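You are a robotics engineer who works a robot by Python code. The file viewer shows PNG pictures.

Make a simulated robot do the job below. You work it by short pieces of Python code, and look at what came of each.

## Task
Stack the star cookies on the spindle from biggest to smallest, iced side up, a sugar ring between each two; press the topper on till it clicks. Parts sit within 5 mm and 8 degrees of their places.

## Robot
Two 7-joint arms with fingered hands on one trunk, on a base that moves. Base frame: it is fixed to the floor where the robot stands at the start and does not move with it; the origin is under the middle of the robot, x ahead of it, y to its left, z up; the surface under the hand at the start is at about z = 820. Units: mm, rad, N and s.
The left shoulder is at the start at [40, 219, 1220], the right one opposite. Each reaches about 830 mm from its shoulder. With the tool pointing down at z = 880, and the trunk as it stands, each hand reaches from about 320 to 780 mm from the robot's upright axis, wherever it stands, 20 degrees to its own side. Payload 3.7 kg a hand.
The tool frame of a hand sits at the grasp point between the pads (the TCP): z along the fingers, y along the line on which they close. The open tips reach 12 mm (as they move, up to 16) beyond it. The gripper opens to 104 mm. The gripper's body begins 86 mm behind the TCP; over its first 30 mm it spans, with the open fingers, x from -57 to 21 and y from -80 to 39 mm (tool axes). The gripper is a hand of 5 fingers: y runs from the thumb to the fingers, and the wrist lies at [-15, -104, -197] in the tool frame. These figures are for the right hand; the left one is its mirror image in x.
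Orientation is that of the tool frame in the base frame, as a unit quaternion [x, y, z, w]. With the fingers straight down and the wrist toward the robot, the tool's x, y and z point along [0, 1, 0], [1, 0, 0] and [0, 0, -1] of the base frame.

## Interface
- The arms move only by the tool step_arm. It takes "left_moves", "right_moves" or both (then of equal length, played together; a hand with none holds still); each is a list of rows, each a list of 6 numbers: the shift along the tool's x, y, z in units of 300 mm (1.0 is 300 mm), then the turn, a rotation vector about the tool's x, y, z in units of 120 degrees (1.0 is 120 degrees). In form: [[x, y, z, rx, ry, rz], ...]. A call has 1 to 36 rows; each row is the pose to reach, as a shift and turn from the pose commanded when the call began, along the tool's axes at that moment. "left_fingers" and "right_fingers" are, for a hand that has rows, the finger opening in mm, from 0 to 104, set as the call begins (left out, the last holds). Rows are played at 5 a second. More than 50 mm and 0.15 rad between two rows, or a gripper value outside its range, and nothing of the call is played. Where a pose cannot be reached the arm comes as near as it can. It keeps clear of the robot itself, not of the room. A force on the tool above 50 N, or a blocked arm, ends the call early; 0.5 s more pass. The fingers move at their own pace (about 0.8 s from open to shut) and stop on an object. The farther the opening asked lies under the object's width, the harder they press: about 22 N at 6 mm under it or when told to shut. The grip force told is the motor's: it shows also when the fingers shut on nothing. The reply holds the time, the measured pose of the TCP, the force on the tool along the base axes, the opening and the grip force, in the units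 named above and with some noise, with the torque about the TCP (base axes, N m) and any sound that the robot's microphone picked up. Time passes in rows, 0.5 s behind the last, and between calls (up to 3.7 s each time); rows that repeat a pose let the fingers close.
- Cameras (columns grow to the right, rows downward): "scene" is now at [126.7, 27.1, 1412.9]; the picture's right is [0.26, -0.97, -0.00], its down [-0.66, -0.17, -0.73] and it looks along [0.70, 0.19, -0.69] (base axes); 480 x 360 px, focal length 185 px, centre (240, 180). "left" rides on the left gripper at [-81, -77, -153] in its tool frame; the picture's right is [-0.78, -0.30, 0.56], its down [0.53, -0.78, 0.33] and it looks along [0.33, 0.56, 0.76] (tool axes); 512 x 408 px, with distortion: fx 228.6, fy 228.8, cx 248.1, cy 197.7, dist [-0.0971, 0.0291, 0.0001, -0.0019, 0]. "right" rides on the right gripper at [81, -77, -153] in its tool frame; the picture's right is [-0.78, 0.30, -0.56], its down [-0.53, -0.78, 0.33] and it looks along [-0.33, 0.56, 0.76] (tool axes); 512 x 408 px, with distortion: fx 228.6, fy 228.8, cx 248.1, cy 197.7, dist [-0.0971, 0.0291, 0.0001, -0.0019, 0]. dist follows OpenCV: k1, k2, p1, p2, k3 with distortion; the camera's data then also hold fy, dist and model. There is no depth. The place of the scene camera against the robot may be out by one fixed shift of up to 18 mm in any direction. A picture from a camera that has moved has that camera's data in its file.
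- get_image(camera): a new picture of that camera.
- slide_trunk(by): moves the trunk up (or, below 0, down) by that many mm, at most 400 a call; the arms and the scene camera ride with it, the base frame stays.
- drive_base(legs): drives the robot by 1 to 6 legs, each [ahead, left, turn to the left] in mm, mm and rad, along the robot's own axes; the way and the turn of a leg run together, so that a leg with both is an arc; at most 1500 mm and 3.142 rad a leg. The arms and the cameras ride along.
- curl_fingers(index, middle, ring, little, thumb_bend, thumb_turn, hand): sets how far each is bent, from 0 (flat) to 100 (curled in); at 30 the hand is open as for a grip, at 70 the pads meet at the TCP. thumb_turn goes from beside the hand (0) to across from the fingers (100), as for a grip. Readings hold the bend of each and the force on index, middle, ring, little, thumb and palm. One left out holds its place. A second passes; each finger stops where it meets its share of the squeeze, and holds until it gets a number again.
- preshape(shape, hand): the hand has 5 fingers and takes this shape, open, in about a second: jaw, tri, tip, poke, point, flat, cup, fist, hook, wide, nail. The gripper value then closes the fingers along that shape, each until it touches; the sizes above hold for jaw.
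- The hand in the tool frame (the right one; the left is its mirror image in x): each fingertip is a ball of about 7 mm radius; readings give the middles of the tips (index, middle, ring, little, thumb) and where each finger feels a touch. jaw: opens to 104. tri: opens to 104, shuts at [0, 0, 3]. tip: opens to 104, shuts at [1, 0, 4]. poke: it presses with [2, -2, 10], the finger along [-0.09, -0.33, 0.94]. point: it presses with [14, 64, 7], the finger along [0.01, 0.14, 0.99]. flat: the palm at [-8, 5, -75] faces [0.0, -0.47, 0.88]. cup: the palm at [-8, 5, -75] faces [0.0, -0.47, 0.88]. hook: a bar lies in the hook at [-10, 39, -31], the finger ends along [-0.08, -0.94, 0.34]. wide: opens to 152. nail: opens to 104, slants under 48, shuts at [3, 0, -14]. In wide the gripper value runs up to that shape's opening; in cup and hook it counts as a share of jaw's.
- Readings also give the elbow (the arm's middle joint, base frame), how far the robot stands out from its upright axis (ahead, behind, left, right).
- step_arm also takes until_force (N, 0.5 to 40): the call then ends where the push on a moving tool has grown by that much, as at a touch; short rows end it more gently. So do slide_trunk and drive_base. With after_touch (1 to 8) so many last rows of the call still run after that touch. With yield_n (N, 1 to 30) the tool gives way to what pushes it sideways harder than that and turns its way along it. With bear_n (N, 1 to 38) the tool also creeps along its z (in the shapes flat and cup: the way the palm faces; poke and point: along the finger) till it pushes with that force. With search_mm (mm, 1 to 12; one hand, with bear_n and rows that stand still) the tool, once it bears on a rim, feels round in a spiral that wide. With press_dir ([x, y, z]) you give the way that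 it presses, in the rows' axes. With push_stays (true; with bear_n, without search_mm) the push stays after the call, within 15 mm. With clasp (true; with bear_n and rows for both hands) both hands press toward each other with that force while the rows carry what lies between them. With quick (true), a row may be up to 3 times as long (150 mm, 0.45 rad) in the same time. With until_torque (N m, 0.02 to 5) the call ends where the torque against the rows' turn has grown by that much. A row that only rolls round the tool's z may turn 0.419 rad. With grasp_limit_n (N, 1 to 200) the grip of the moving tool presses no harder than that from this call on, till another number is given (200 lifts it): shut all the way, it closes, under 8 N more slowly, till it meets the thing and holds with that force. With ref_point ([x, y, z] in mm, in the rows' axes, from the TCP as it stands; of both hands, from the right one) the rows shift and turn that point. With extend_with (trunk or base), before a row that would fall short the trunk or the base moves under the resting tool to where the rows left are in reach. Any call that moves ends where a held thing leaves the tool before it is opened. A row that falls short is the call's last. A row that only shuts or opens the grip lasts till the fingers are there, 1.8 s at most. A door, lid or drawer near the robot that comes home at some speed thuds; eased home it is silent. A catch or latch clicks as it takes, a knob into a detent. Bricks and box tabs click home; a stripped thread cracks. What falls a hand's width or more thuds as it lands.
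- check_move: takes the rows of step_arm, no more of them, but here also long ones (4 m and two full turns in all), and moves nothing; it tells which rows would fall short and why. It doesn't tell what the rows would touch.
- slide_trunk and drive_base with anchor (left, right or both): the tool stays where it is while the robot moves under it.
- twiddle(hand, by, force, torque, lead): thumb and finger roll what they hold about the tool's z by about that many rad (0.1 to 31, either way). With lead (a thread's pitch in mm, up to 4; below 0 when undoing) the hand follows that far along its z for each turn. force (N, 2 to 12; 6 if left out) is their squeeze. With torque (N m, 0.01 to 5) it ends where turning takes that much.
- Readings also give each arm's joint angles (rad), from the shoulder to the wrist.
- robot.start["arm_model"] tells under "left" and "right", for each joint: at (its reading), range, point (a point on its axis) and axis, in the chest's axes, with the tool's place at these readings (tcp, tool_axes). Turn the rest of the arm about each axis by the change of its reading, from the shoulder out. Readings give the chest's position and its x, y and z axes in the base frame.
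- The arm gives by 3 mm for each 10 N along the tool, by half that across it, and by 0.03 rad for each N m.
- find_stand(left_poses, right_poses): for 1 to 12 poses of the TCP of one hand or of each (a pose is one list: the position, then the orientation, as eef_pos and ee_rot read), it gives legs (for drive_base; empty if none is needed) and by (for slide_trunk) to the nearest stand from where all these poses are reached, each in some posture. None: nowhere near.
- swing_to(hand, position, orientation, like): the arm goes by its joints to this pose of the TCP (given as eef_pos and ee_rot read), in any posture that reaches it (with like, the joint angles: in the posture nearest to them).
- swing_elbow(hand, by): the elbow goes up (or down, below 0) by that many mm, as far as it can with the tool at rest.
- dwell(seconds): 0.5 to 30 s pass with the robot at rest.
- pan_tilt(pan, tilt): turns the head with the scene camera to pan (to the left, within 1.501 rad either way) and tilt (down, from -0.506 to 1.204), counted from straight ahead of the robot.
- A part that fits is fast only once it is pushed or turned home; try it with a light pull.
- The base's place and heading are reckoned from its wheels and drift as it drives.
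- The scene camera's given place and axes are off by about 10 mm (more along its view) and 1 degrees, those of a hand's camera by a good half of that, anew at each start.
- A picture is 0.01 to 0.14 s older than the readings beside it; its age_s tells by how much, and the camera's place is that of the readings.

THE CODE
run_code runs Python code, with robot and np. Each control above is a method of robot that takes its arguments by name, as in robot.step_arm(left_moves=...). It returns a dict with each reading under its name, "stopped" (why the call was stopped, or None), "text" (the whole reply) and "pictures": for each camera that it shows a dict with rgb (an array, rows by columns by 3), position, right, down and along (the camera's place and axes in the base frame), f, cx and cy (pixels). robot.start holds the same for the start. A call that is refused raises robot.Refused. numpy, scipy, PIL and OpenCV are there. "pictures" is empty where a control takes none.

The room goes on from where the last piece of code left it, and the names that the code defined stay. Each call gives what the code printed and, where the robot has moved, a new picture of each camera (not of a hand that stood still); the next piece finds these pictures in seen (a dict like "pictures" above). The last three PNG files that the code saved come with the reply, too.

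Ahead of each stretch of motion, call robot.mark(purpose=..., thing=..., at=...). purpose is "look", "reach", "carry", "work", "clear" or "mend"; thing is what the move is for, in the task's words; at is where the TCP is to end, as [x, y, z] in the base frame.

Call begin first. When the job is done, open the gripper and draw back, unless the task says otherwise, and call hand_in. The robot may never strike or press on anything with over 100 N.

Request:
begin()

```text
The code runs in /workdir/runs/start0.
time: 0.0
left_eef_pos: [467.7, 155.4, 1085.5]
left_ee_rot: [0.707, 0.707, -0.002, -0.001]
left_contact_force: [0.4, 0.7, -0.2]
left_ft_torque: [-0.02, 0.04, 0.01]
left_finger_gap: 103.6
left_grip_force: 0.0
left_shape: jaw
left_bend: [30.0, 30.0, 30.0, 30.0, 30.0, 97.0]
left_finger forces: [0.1, 0.0, 0.1, 0.1, 0.0, 0.0]
left_fingertips: [[-6.1, 58.6, 2.9], [11.2, 59.5, 4.3], [27.8, 60.1, -0.2], [43.6, 56.5, -19.4], [-0.8, -59.2, 2.4]]
left_joint angles: [1.265, 0.742, -0.972, 2.136, 0.941, -1.787, 1.112]
left_elbow: [276.7, 418.1, 1158.5]
right_eef_pos: [477.6, -320.7, 1025.1]
right_ee_rot: [0.707, 0.707, 0.0, -0.001]
right_contact_force: [0.4, -0.4, 0.1]
right_ft_torque: [0.0, 0.03, -0.01]
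right_finger_gap: 103.3
right_grip_force: 0.0
right_shape: jaw
right_bend: [30.0, 30.0, 30.0, 30.0, 30.0, 97.0]
right_finger forces: [0.0, 0.0, 0.1, 0.0, 0.0, 0.0]
right_fingertips: [[6.3, 57.9, 2.9], [-11.1, 58.7, 4.8], [-27.8, 59.3, 0.6], [-43.5, 57.1, -18.8], [0.2, -58.7, 2.0]]
right_joint angles: [0.543, 0.372, 0.164, 2.054, 0.417, -1.972, 0.037]
right_elbow: [207.0, -333.9, 976.8]
trunk travel left (down, up): [-457.0, 15.0]
robot x, y, heading: [1.7, -0.2, 0.0]
stands out: [554.0, 300.0, 496.0, 400.0]
chest position: [3.1, -0.8, 1219.6]
chest axes: [[1.0, 0.0, -0.0024], [0.0, 1.0, 0.0001], [0.0024, -0.0001, 1.0]]
head pan, tilt: [0.258, 0.754]
at 0 s; pictures: scene, right, left
```

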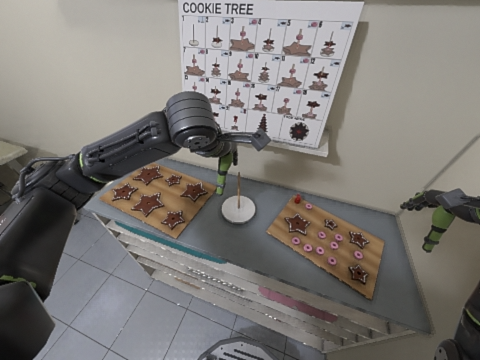

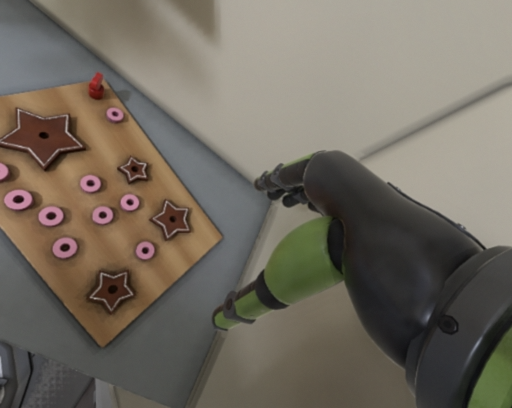

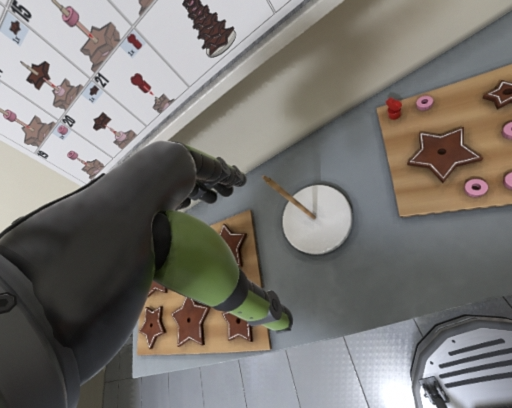

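```python
import cv2, os
from PIL import Image
print(os.getcwd())
st=robot.start
print(st.keys())
for k,v in st['pictures'].items():
    print(k,{a:(b if a!='rgb' else b.shape) for a,b in v.items()})
def up(img,name,box=None,s=3):
    im=Image.fromarray(img)
    if box: im=im.crop(box)
    im=im.resize((int(im.width*s),int(im.height*s)),Image.LANCZOS); im.save(name)
up(st['pictures']['scene']['rgb'],'a.png',(165,0,375,160),6)
up(st['pictures']['scene']['rgb'],'b.png',(80,140,400,320),5)
up(st['pictures']['left']['rgb'],'c.png',None,3)
print(st['arm_model'])
```

```text
/workdir/runs/start0
dict_keys(['stopped', 'text', 'time', 'left_eef_pos', 'left_ee_rot', 'left_contact_force', 'left_ft_torque', 'left_finger_gap', 'left_grip_force', 'left_shape', 'left_bend', 'left_finger forces', 'left_fingertips', 'left_joint angles', 'left_elbow', 'right_eef_pos', 'right_ee_rot', 'right_contact_force', 'right_ft_torque', 'right_finger_gap', 'right_grip_force', 'right_shape', 'right_bend', 'right_finger forces', 'right_fingertips', 'right_joint angles', 'right_elbow', 'trunk travel left (down, up)', 'robot x, y, heading', 'stands out', 'chest position', 'chest axes', 'head pan, tilt', 'pictures', 'arm_model'])
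scene {'position': array([ 126.7,   27.1, 1412.9]), 'right': array([ 2.558e-01, -9.667e-01, -7.000e-04]), 'down': array([-0.6635, -0.175 , -0.7274]), 'along': array([ 0.7031,  0.1866, -0.6862]), 'f': 184.7, 'cx': 240.0, 'cy': 180.0, 'age_s': 0.093, 'rgb': (360, 480, 3)}
right {'position': array([ 402.5, -239.2, 1177.5]), 'right': array([ 0.2973, -0.7759,  0.5563]), 'down': array([-0.7767, -0.5354, -0.3318]), 'along': array([ 0.5553, -0.3334, -0.7619]), 'f': 228.6, 'cx': 248.1, 'cy': 197.7, 'fy': 228.8, 'dist': array([-0.0971,  0.0291,  0.0001, -0.0019,  0.    ]), 'model': 'radial', 'age_s': 0.11, 'rgb': (408, 512, 3)}
left {'position': array([ 391.5,   73.4, 1237. ]), 'right': array([-0.2973, -0.7757, -0.5566]), 'down': array([-0.7764,  0.5357, -0.3318]), 'along': array([ 0.5557,  0.3336, -0.7616]), 'f': 228.6, 'cx': 248.1, 'cy': 197.7, 'fy': 228.8, 'dist': array([-0.0971,  0.0291,  0.0001, -0.0019,  0.    ]), 'model': 'radial', 'age_s': 0.088, 'rgb': (408, 512, 3)}
{'left': {'at': [1.26571, 0.74142, -0.97145, 2.13576, 0.94073, -1.78669, 1.11247], 'range': [[-1.15192, 2.96706], [-0.40143, 2.56563], [-2.56563, 2.56563], [0.03491, 2.51327], [-2.86234, 2.86234], [-2.00713, 2.00713], [-3.00197, 3.00197]], 'point': [[37.1, 150.8, 0.7], [37.1, 219.3, 0.7], [104.1, 283.6, -20.3], [274.4, 421.3, -61.7], [313.9, 344.1, -20.9], [356.6, 169.8, 65.2], [389.9, 169.7, 21.4]], 'axis': [[0.0, -1.0, 0.0001], [0.2981, 0.0001, 0.9545], [-0.704, -0.6753, 0.2199], [0.1175, -0.4162, -0.9017], [-0.2146, 0.8759, -0.4322], [-0.7141, -0.4426, -0.5423], [-0.6049, 0.0002, 0.7963]], 'slides': [False, False, False, False, False, False, False], 'tcp': [461.8, 154.7, -131.7], 'tool_axes': [[0.0, 1.0, -0.0002], [1.0, 0.0, 0.0038], [0.0038, -0.0002, -1.0]]}, 'right': {'at': [0.54227, 0.37106, 0.16458, 2.0539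, 0.41731, -1.97292, 0.0363], 'range': [[-1.15192, 2.96706], [-0.40143, 2.56563], [-2.56563, 2.56563], [0.03491, 2.51327], [-2.86234, 2.86234], [-2.00713, 2.00713], [-3.00197, 3.00197]], 'point': [[37.1, -150.5, 0.7], [37.1, -219.0, 0.7], [83.1, -253.5, -75.1], [206.5, -337.1, -240.9], [269.1, -341.8, -168.4], [367.8, -335.2, 4.4], [401.0, -335.2, -39.4]], 'axis': [[0.0, -1.0, 0.0001], [-0.8553, -0.0001, -0.5182], [0.4829, -0.3628, -0.797], [-0.3255, -0.9193, 0.2212], [0.4956, 0.0333, 0.8679], [0.0288, -0.9993, 0.0219], [0.6048, 0.0, -0.7964]], 'slides': [False, False, False, False, False, False, False], 'tcp': [472.9, -320.2, -192.5], 'tool_axes': [[0.0, 1.0, 0.0], [1.0, 0.0, 0.0037], [0.0037, 0.0, -1.0]]}}
at 0 s; pictures: a.png, b.png, c.png
```

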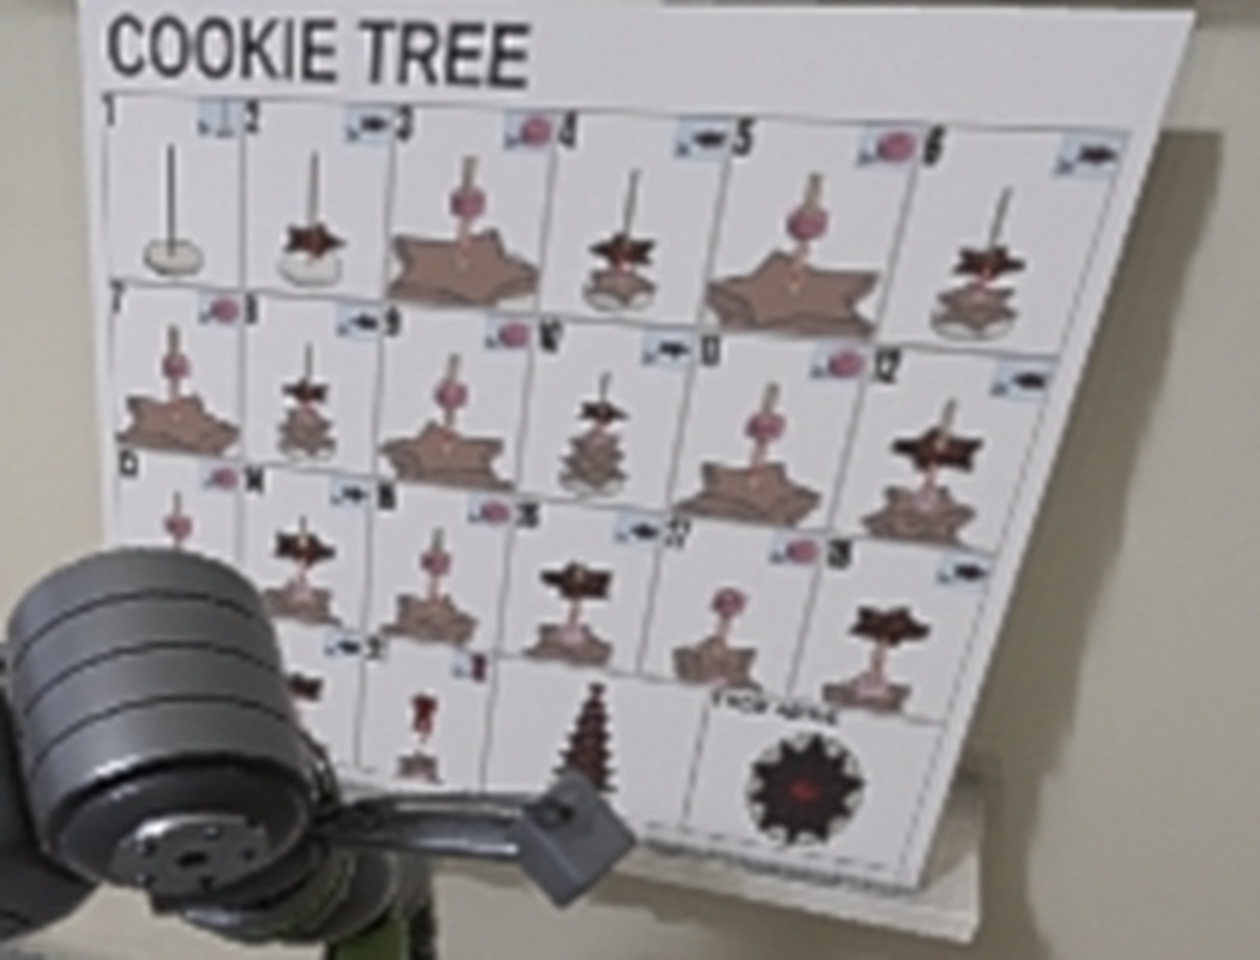

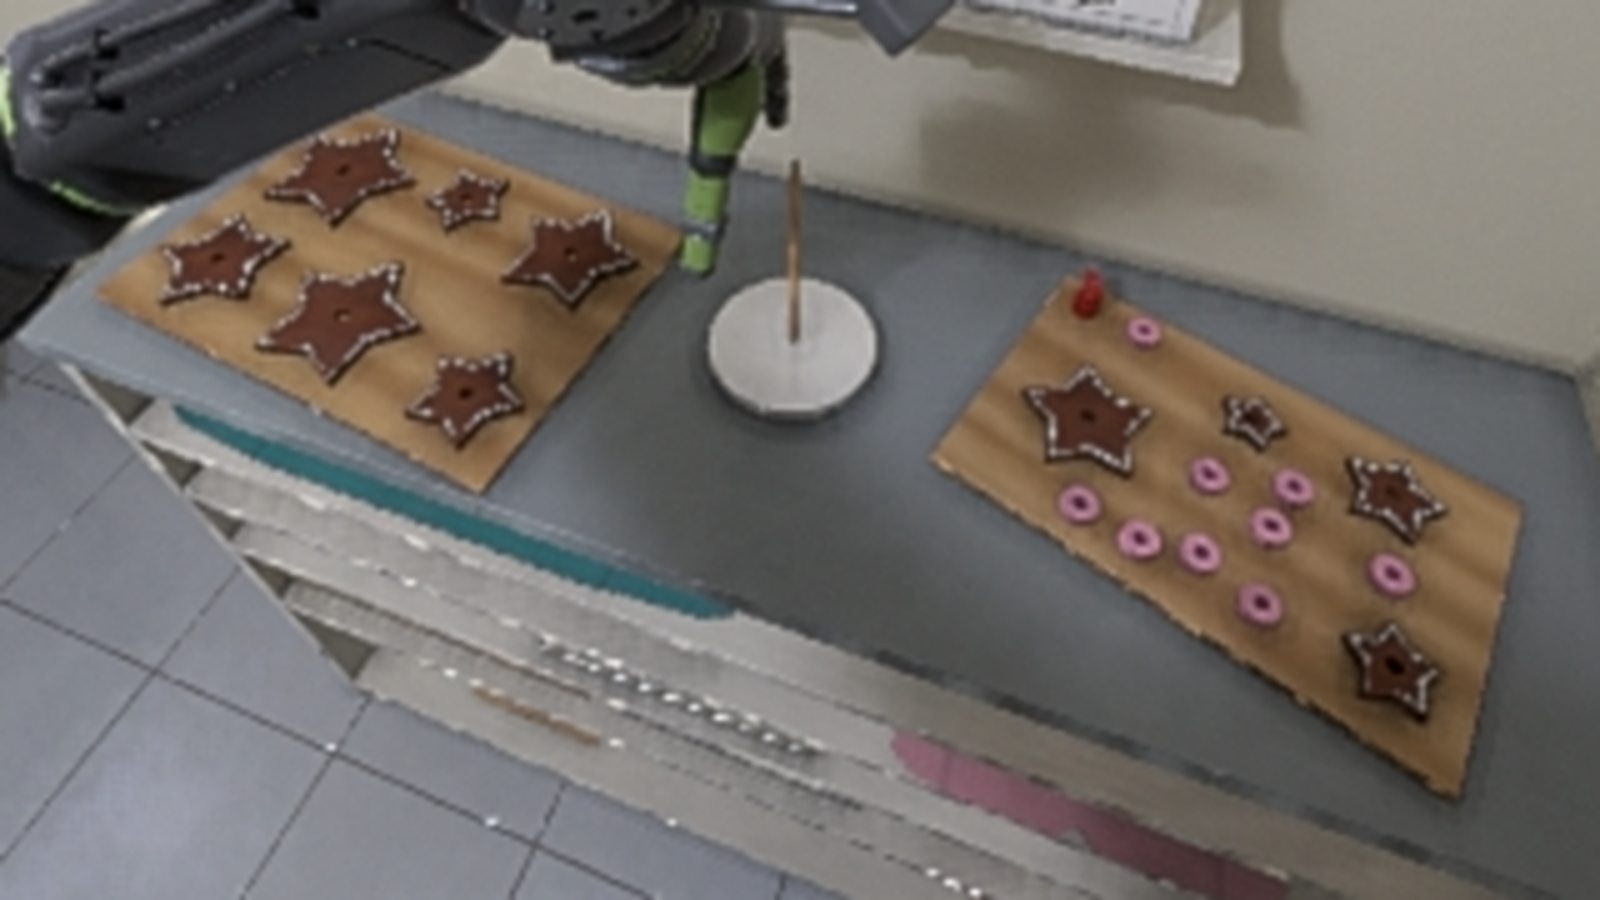

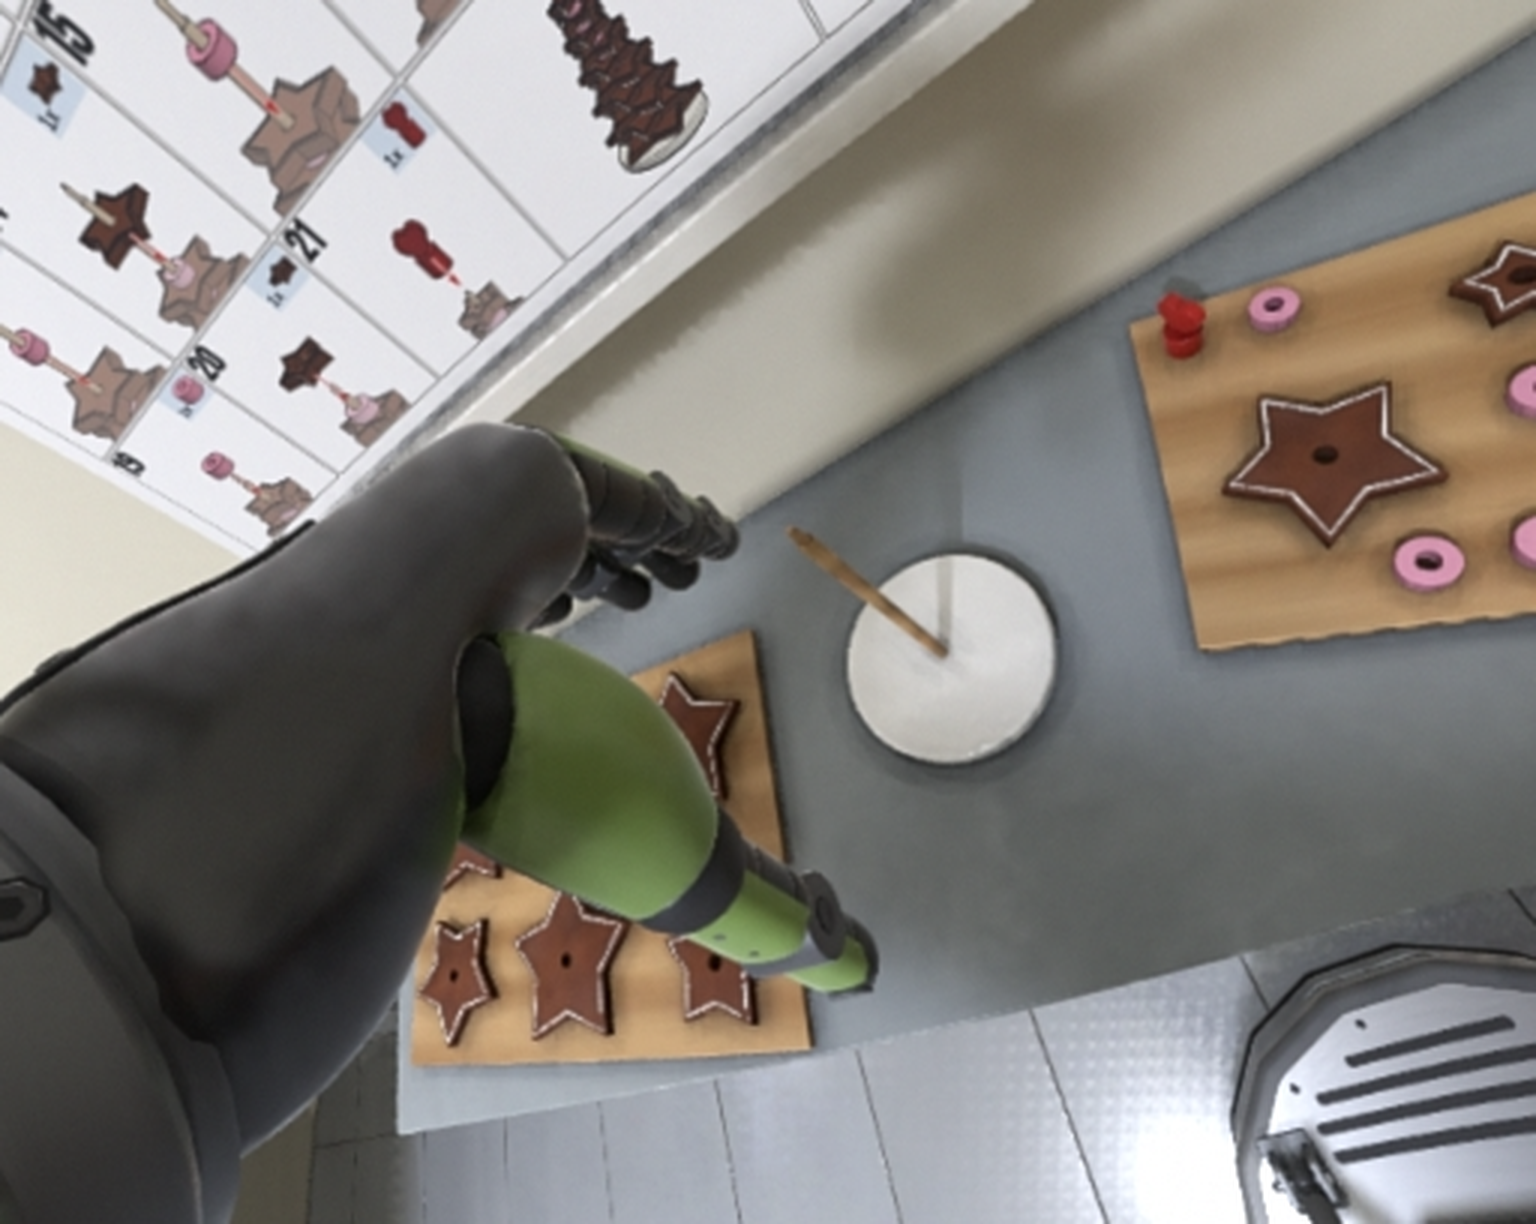

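```python
from scipy.spatial.transform import Rotation as Rot
import pickle
def grab(cam,n=4):
    ims=[];P=None
    for i in range(n):
        r=robot.get_image(camera=cam)
        P=r['pictures'][cam]; ims.append(P['rgb'].astype(np.float32))
    P=dict(P); P['rgb']=np.clip(np.mean(ims,0),0,255).astype(np.uint8)
    P['r']={k:v for k,v in r.items() if k!='pictures'}
    return P
def camR(P): 
    M=np.array([P['right'],P['down'],P['along']]).T
    u,s,vt=np.linalg.svd(M); return u@vt
def Kof(P):
    return np.array([[P['f'],0,P['cx']],[0,P.get('fy',P['f']),P['cy']],[0,0,1.]]), np.array(P.get('dist',np.zeros(5)),float)
def proj(P,X):
    X=np.atleast_2d(np.array(X,float)); Xc=(X-P['position'])@camR(P)
    K,d=Kof(P); x=Xc[:,0]/Xc[:,2]; y=Xc[:,1]/Xc[:,2]; r2=x*x+y*y
    g=1+d[0]*r2+d[1]*r2*r2+d[4]*r2**3
    xd=x*g+2*d[2]*x*y+d[3]*(r2+2*x*x); yd=y*g+d[2]*(r2+2*y*y)+2*d[3]*x*y
    return np.stack([K[0,0]*xd+K[0,2],K[1,1]*yd+K[1,2]],1)
def ray(P,uv):
    K,d=Kof(P); uv=np.atleast_2d(np.array(uv,float))
    n=cv2.undistortPointsIter(uv.reshape(-1,1,2),K,d,None,None,(3,50,1e-9)).reshape(-1,2)
    v=np.c_[n,np.ones(len(n))]@camR(P).T
    return v/np.linalg.norm(v,axis=1,keepdims=True)
def onz(P,uv,z):
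    v=ray(P,uv); t=(z-P['position'][2])/v[:,2]
    return P['position']+v*t[:,None]
def tri(obs):
    A=np.zeros((3,3));b=np.zeros(3)
    for P,uv in obs:
        v=ray(P,uv)[0]; M=np.eye(3)-np.outer(v,v); A+=M; b+=M@P['position']
    X=np.linalg.solve(A,b)
    return X,[float(np.linalg.norm(np.cross(ray(P,uv)[0],X-P['position']))) for P,uv in obs]
def ortho(P,z,xr,yr,s=2,grid=50):
    # up=+x, right=-y
    xs=np.arange(xr[1],xr[0],-1/s); ys=np.arange(yr[1],yr[0],-1/s)
    Y,X=np.meshgrid(ys,xs)
    uv=proj(P,np.c_[X.ravel(),Y.ravel(),np.full(X.size,z)]).astype(np.float32)
    im=cv2.remap(P['rgb'],uv[:,0].reshape(X.shape),uv[:,1].reshape(X.shape),cv2.INTER_CUBIC)
    if grid:
        for x in range(int(np.ceil(xr[0]/grid)*grid),int(xr[1]),grid):
            r=int(round((xr[1]-x)*s)); cv2.line(im,(0,r),(12,r),(0,255,255),1); cv2.putText(im,str(x),(14,r+4),0,0.4,(0,255,255),1)
        for y in range(int(np.ceil(yr[0]/grid)*grid),int(yr[1]),grid):
            c=int(round((yr[1]-y)*s)); cv2.line(im,(c,0),(c,12),(0,255,255),1); cv2.putText(im,str(y),(c-12,24),0,0.4,(0,255,255),1)
    return im
def save(im,n): Image.fromarray(im).save(n)
S0=grab('scene',6);L0=grab('left',6);R0=grab('right',6)
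print(S0['r']['time'],R0['r']['time'])
save(ortho(S0,835,(280,720),(-400,700),1.6),'a.png')
save(ortho(L0,835,(280,720),(-400,700),1.6),'b.png')
save(ortho(R0,835,(280,720),(-400,100),3),'c.png')
```

```text
Traceback (most recent call last):
  File "code2", line 51, in <module>
    print(S0['r']['time'],R0['r']['time'])
          ~~~~~~~^^^^^^^^
KeyError: 'time'
at 0 s; pictures: none, as the robot has not moved
```

```python
print(S0['r'])
save(ortho(S0,835,(280,720),(-400,700),1.6),'a.png')
save(ortho(L0,835,(280,720),(-400,700),1.6),'b.png')
save(ortho(R0,835,(280,720),(-400,100),3),'c.png')
```

```text
{'stopped': None, 'text': 'taken', 'taken': ''}
at 0 s; pictures: a.png, b.png, c.png
```

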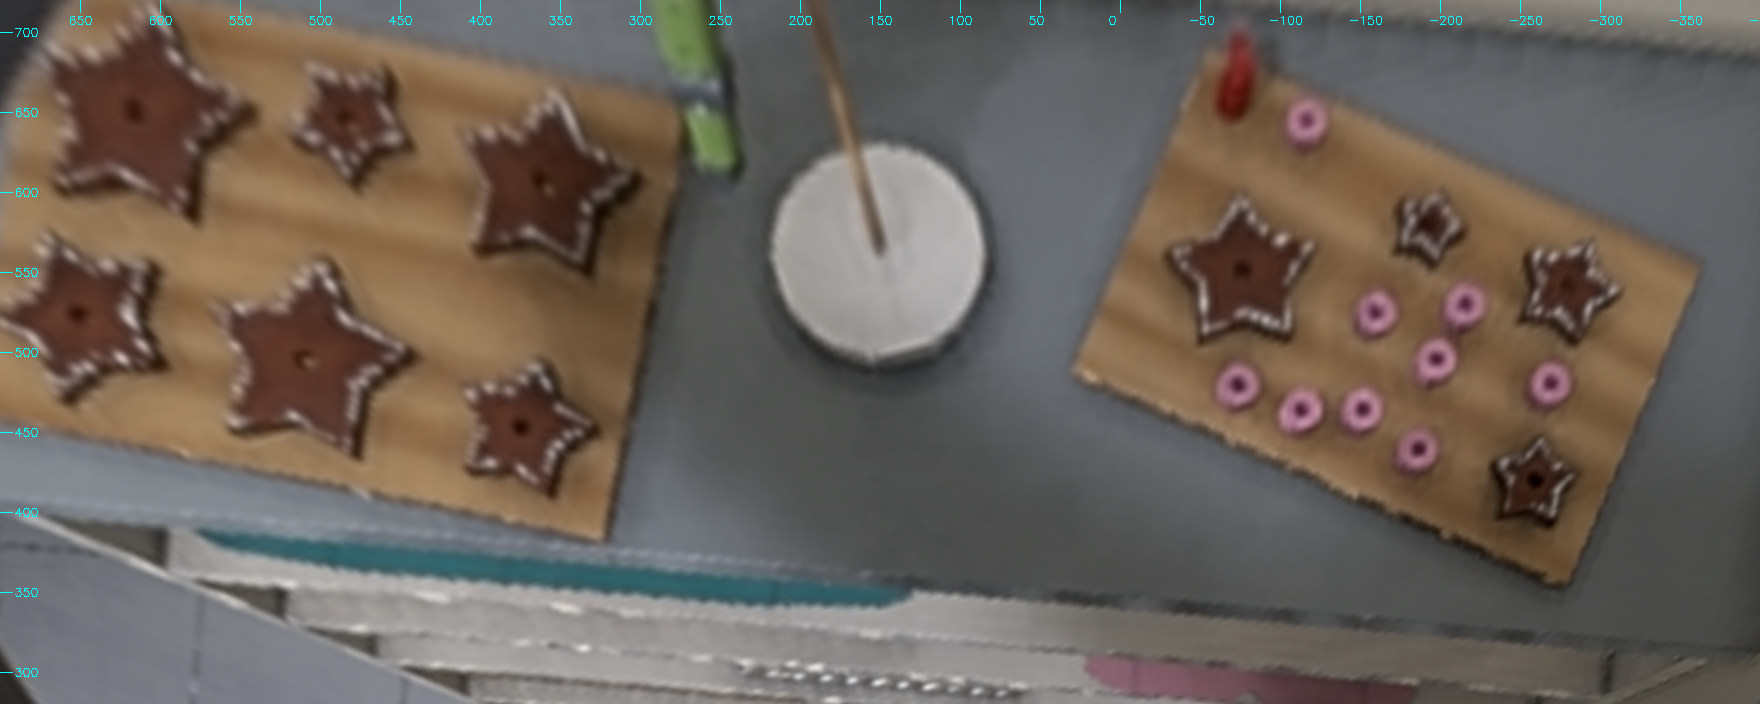

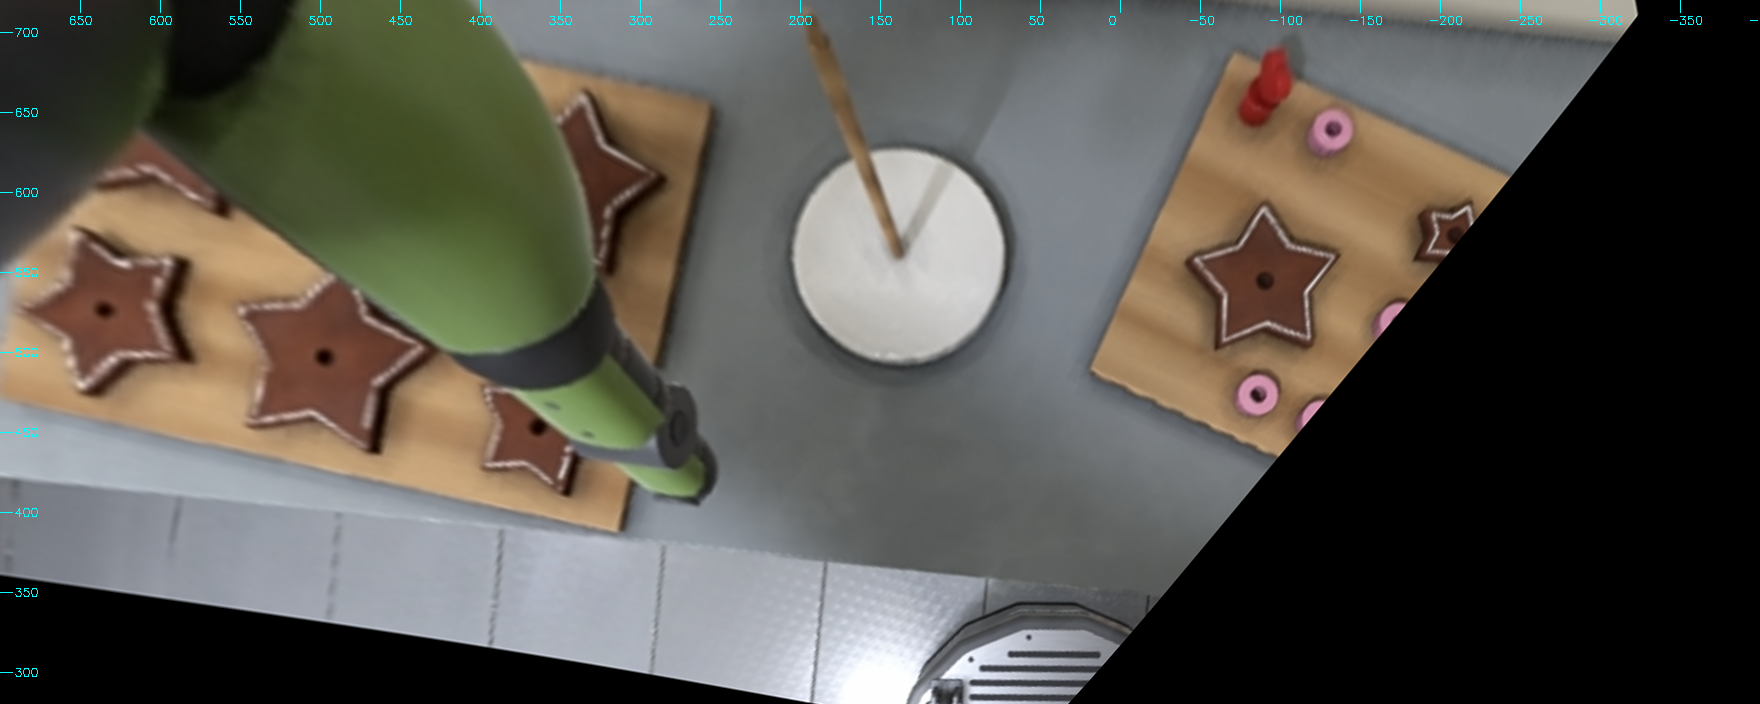

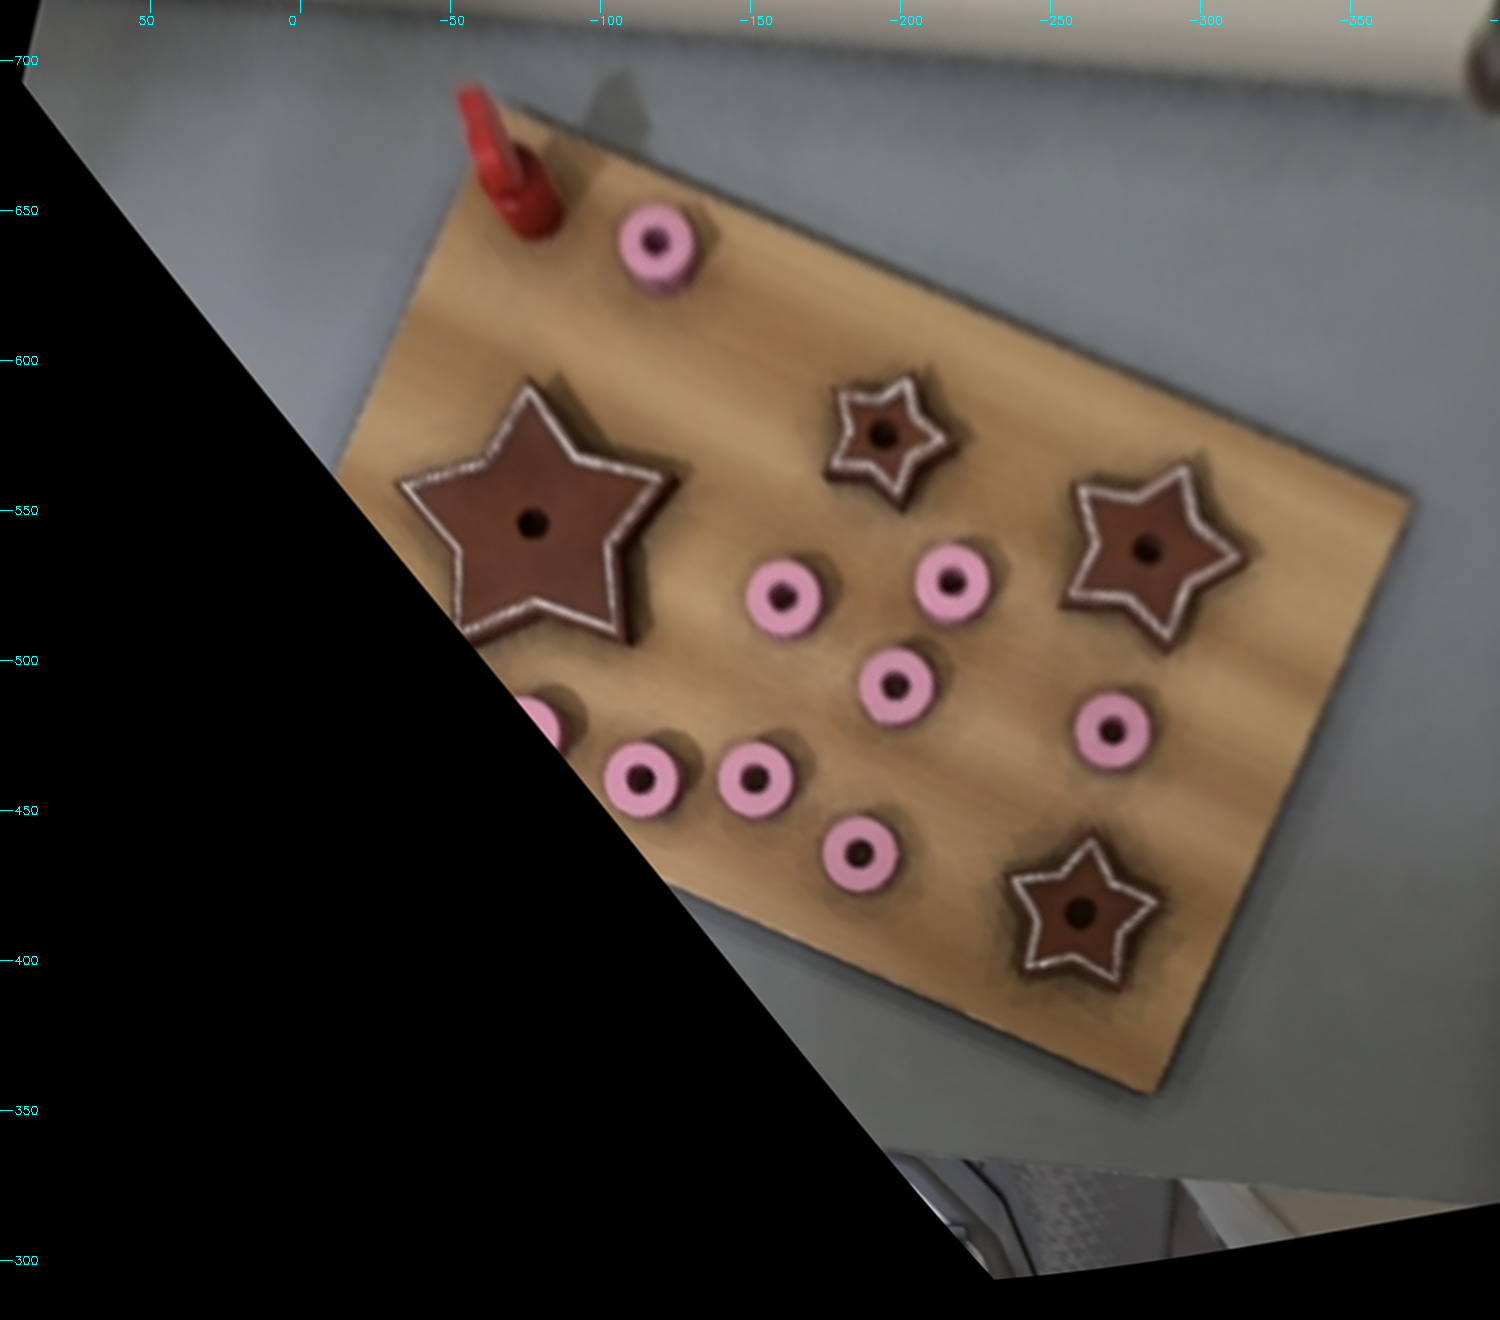

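```python
def zoom(P,box,s=8,step=10,pts=None):
    x0,y0,x1,y1=box
    M=np.array([[s,0,-x0*s],[0,s,-y0*s]],float)
    im=cv2.warpAffine(P['rgb'],M,(int((x1-x0)*s),int((y1-y0)*s)),flags=cv2.INTER_CUBIC)
    if step:
        for x in range(int(np.ceil(x0/step)*step),int(x1),step):
            c=int((x-x0)*s); cv2.line(im,(c,0),(c,10),(0,255,255),1); cv2.putText(im,str(x),(c-12,22),0,0.4,(0,255,255),1)
        for y in range(int(np.ceil(y0/step)*step),int(y1),step):
            r=int((y-y0)*s); cv2.line(im,(0,r),(10,r),(0,255,255),1); cv2.putText(im,str(y),(12,r+4),0,0.4,(0,255,255),1)
    if pts is not None:
        for p in np.atleast_2d(pts):
            cv2.drawMarker(im,(int(round((p[0]-x0)*s)),int(round((p[1]-y0)*s))),(0,255,0),cv2.MARKER_CROSS,9,1)
    return im
def hcat(*ims):
    h=max(i.shape[0] for i in ims)
    return np.hstack([np.pad(i,((0,h-i.shape[0]),(0,4),(0,0))) for i in ims])
def vcat(*ims):
    w=max(i.shape[1] for i in ims)
    return np.vstack([np.pad(i,((0,4),(0,w-i.shape[1]),(0,0))) for i in ims])
save(hcat(zoom(L0,(250,165,360,265),8),zoom(S0,(210,160,270,230),11)),'a.png')
save(hcat(zoom(L0,(370,85,445,130),10),zoom(R0,(75,60,135,130),10)),'b.png')
save(hcat(zoom(S0,(245,105,325,150),10),zoom(L0,(100,0,250,110),6)),'c.png')
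```

```text
at 0 s; pictures: a.png, b.png, c.png
```

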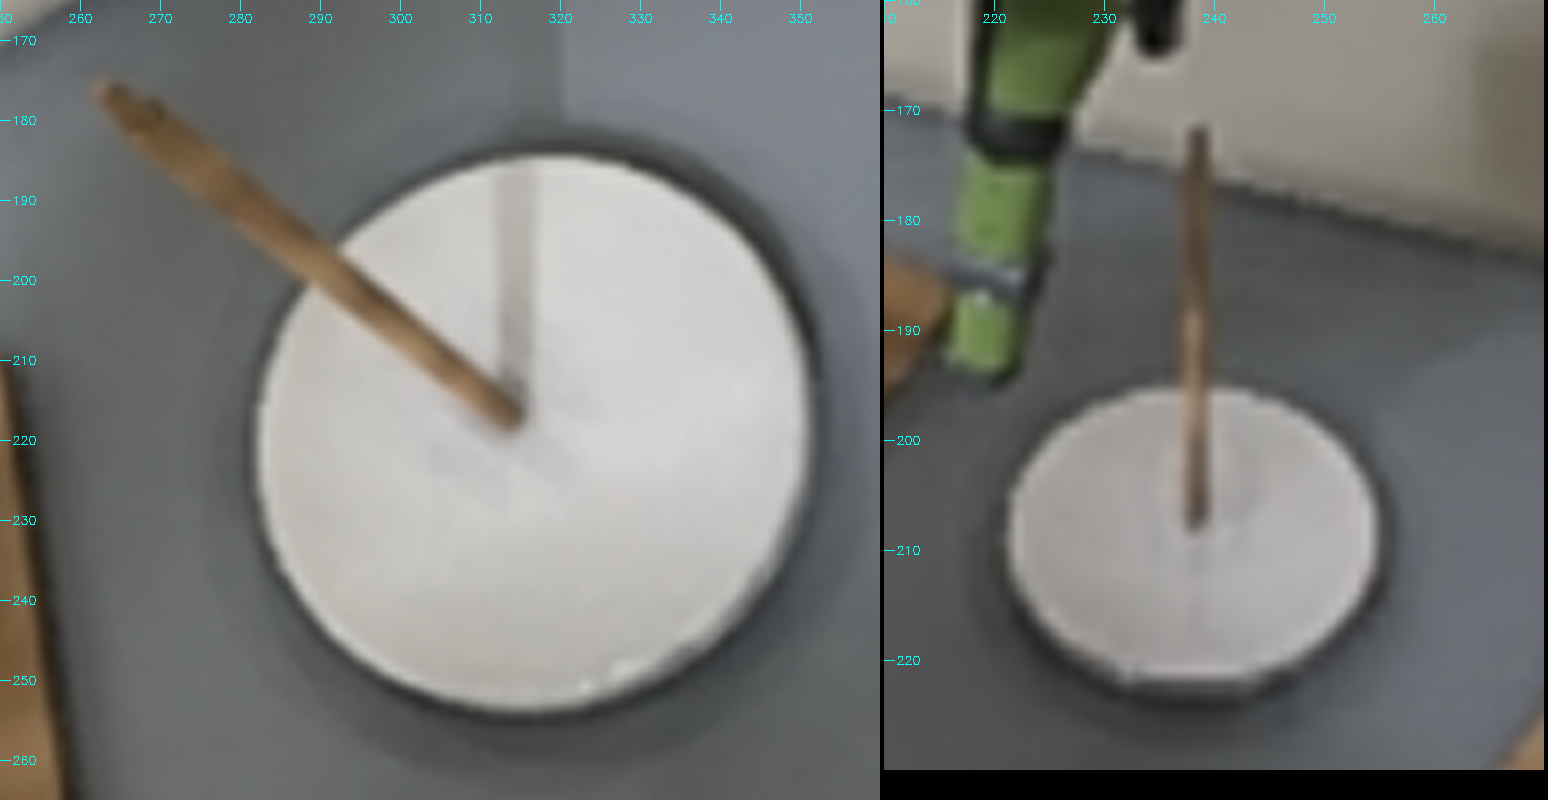

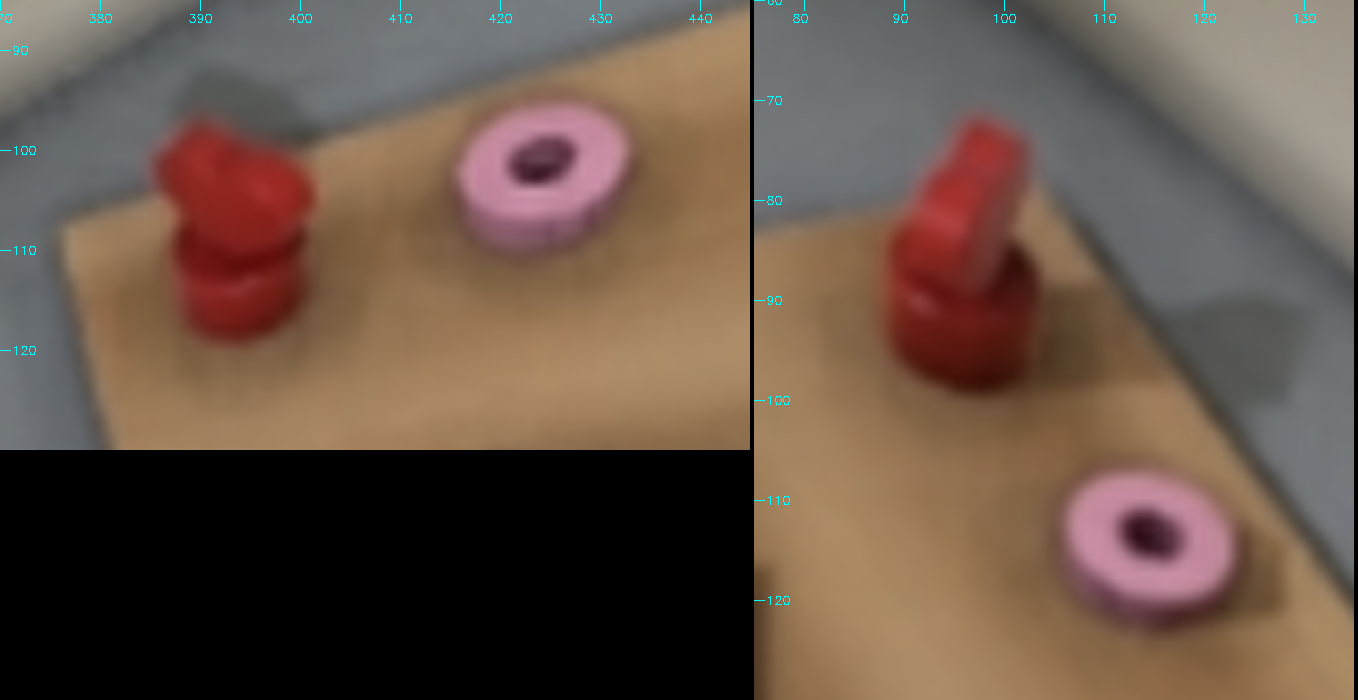

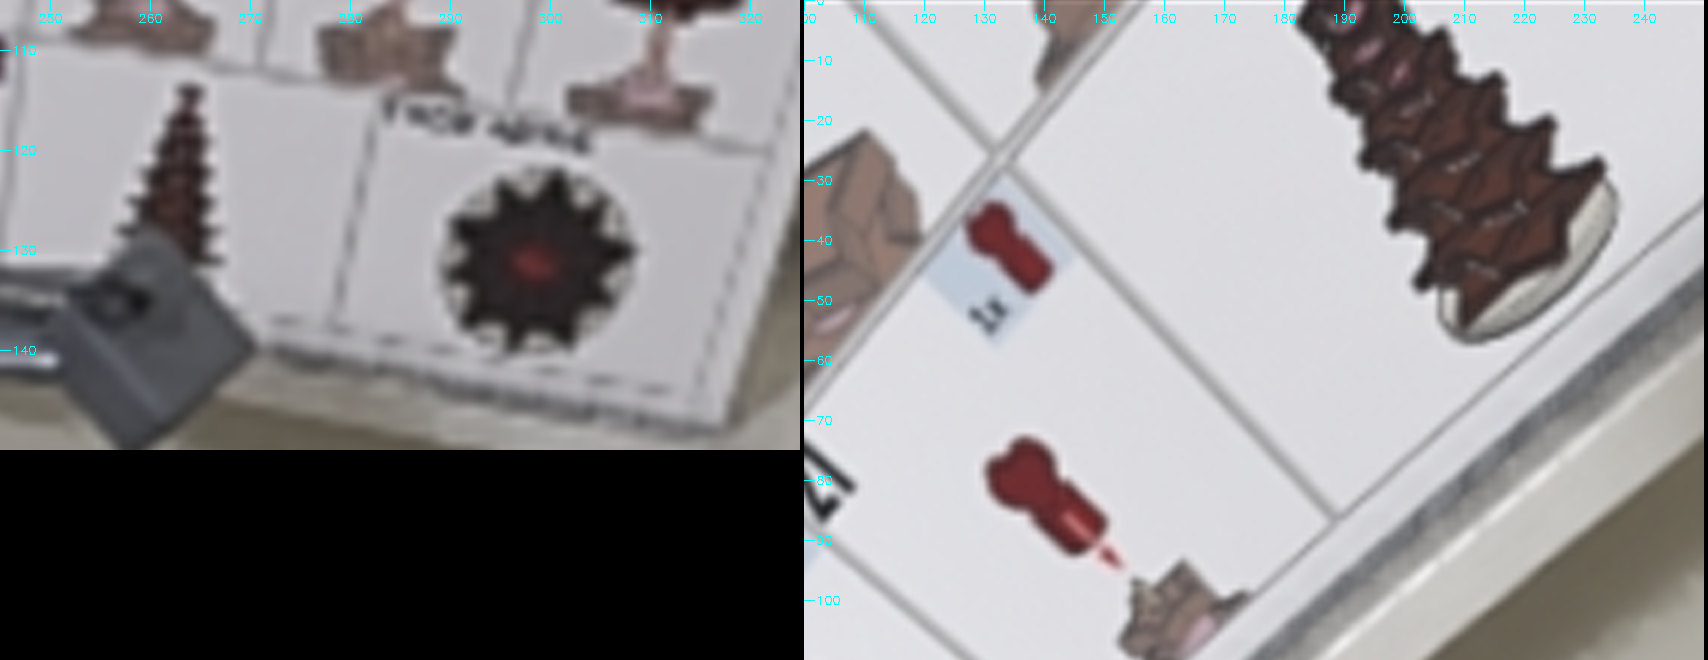

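```python
np.set_printoptions(precision=2,suppress=True,linewidth=160)
print('ring far',tri([(L0,(424.3,101)),(R0,(114.6,113.4))]))
print('ring far S-R',tri([(S0,(308.5,205.8)),(R0,(114.6,113.4))]))
for z in (825,830,835):
    b=onz(L0,(313.5,217),z)[0]; v=ray(L0,(263.5,176.5))[0]; c=L0['position']
    t=np.dot(b[:2]-c[:2],v[:2])/np.dot(v[:2],v[:2]); print('L',b,c+t*v)
    b=onz(S0,(238.4,207.3),z)[0]; v=ray(S0,(238.6,171.8))[0]; c=S0['position']
    t=np.dot(b[:2]-c[:2],v[:2])/np.dot(v[:2],v[:2]); print('S',b,c+t*v)
print('wall L',onz(L0,[(255,170),(380,92),(505,13)],820))
print('wall S',onz(S0,[(170,159),(240,176.5),(393,214.5)],820))
print('wall R',onz(R0,[(30,0),(150,100),(260,190)],820))
save(zoom(L0,(100,0,400,230),5,20),'a.png')
save(zoom(S0,(140,100,420,230),6,20),'b.png')
save(zoom(R0,(0,0,512,408),3,20),'c.png')
```

```text
ring far (array([ 628.26, -124.23,  852.18]), [0.5240430315672182, 0.5240430315672371])
ring far S-R (array([ 641.94, -117.22,  834.55]), [1.8073370274952634, 1.8073370274954088])
L [566.39 140.55 825.  ] [ 566.56  140.09 1015.63]
S [573.2  152.33 825.  ] [ 573.71  150.49 1012.83]
L [564.26 139.74 830.  ] [ 564.44  139.28 1018.32]
S [569.4  151.27 830.  ] [ 569.9   149.44 1016.23]
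L [562.14 138.92 835.  ] [ 562.31  138.47 1021.01]
S [565.6 150.2 835. ] [ 566.1   148.39 1019.63]
wall L [[ 753.49  211.87  820.  ]
 [ 725.64 -104.04  820.  ]
 [ 707.08 -318.35  820.  ]]
wall S [[ 796.62  590.16  820.  ]
 [ 757.74  194.53  820.  ]
 [ 696.81 -439.14  820.  ]]
wall R [[ 743.28   97.69  820.  ]
 [ 720.45 -137.09  820.  ]
 [ 698.19 -415.45  820.  ]]
at 0 s; pictures: a.png, b.png, c.png
```

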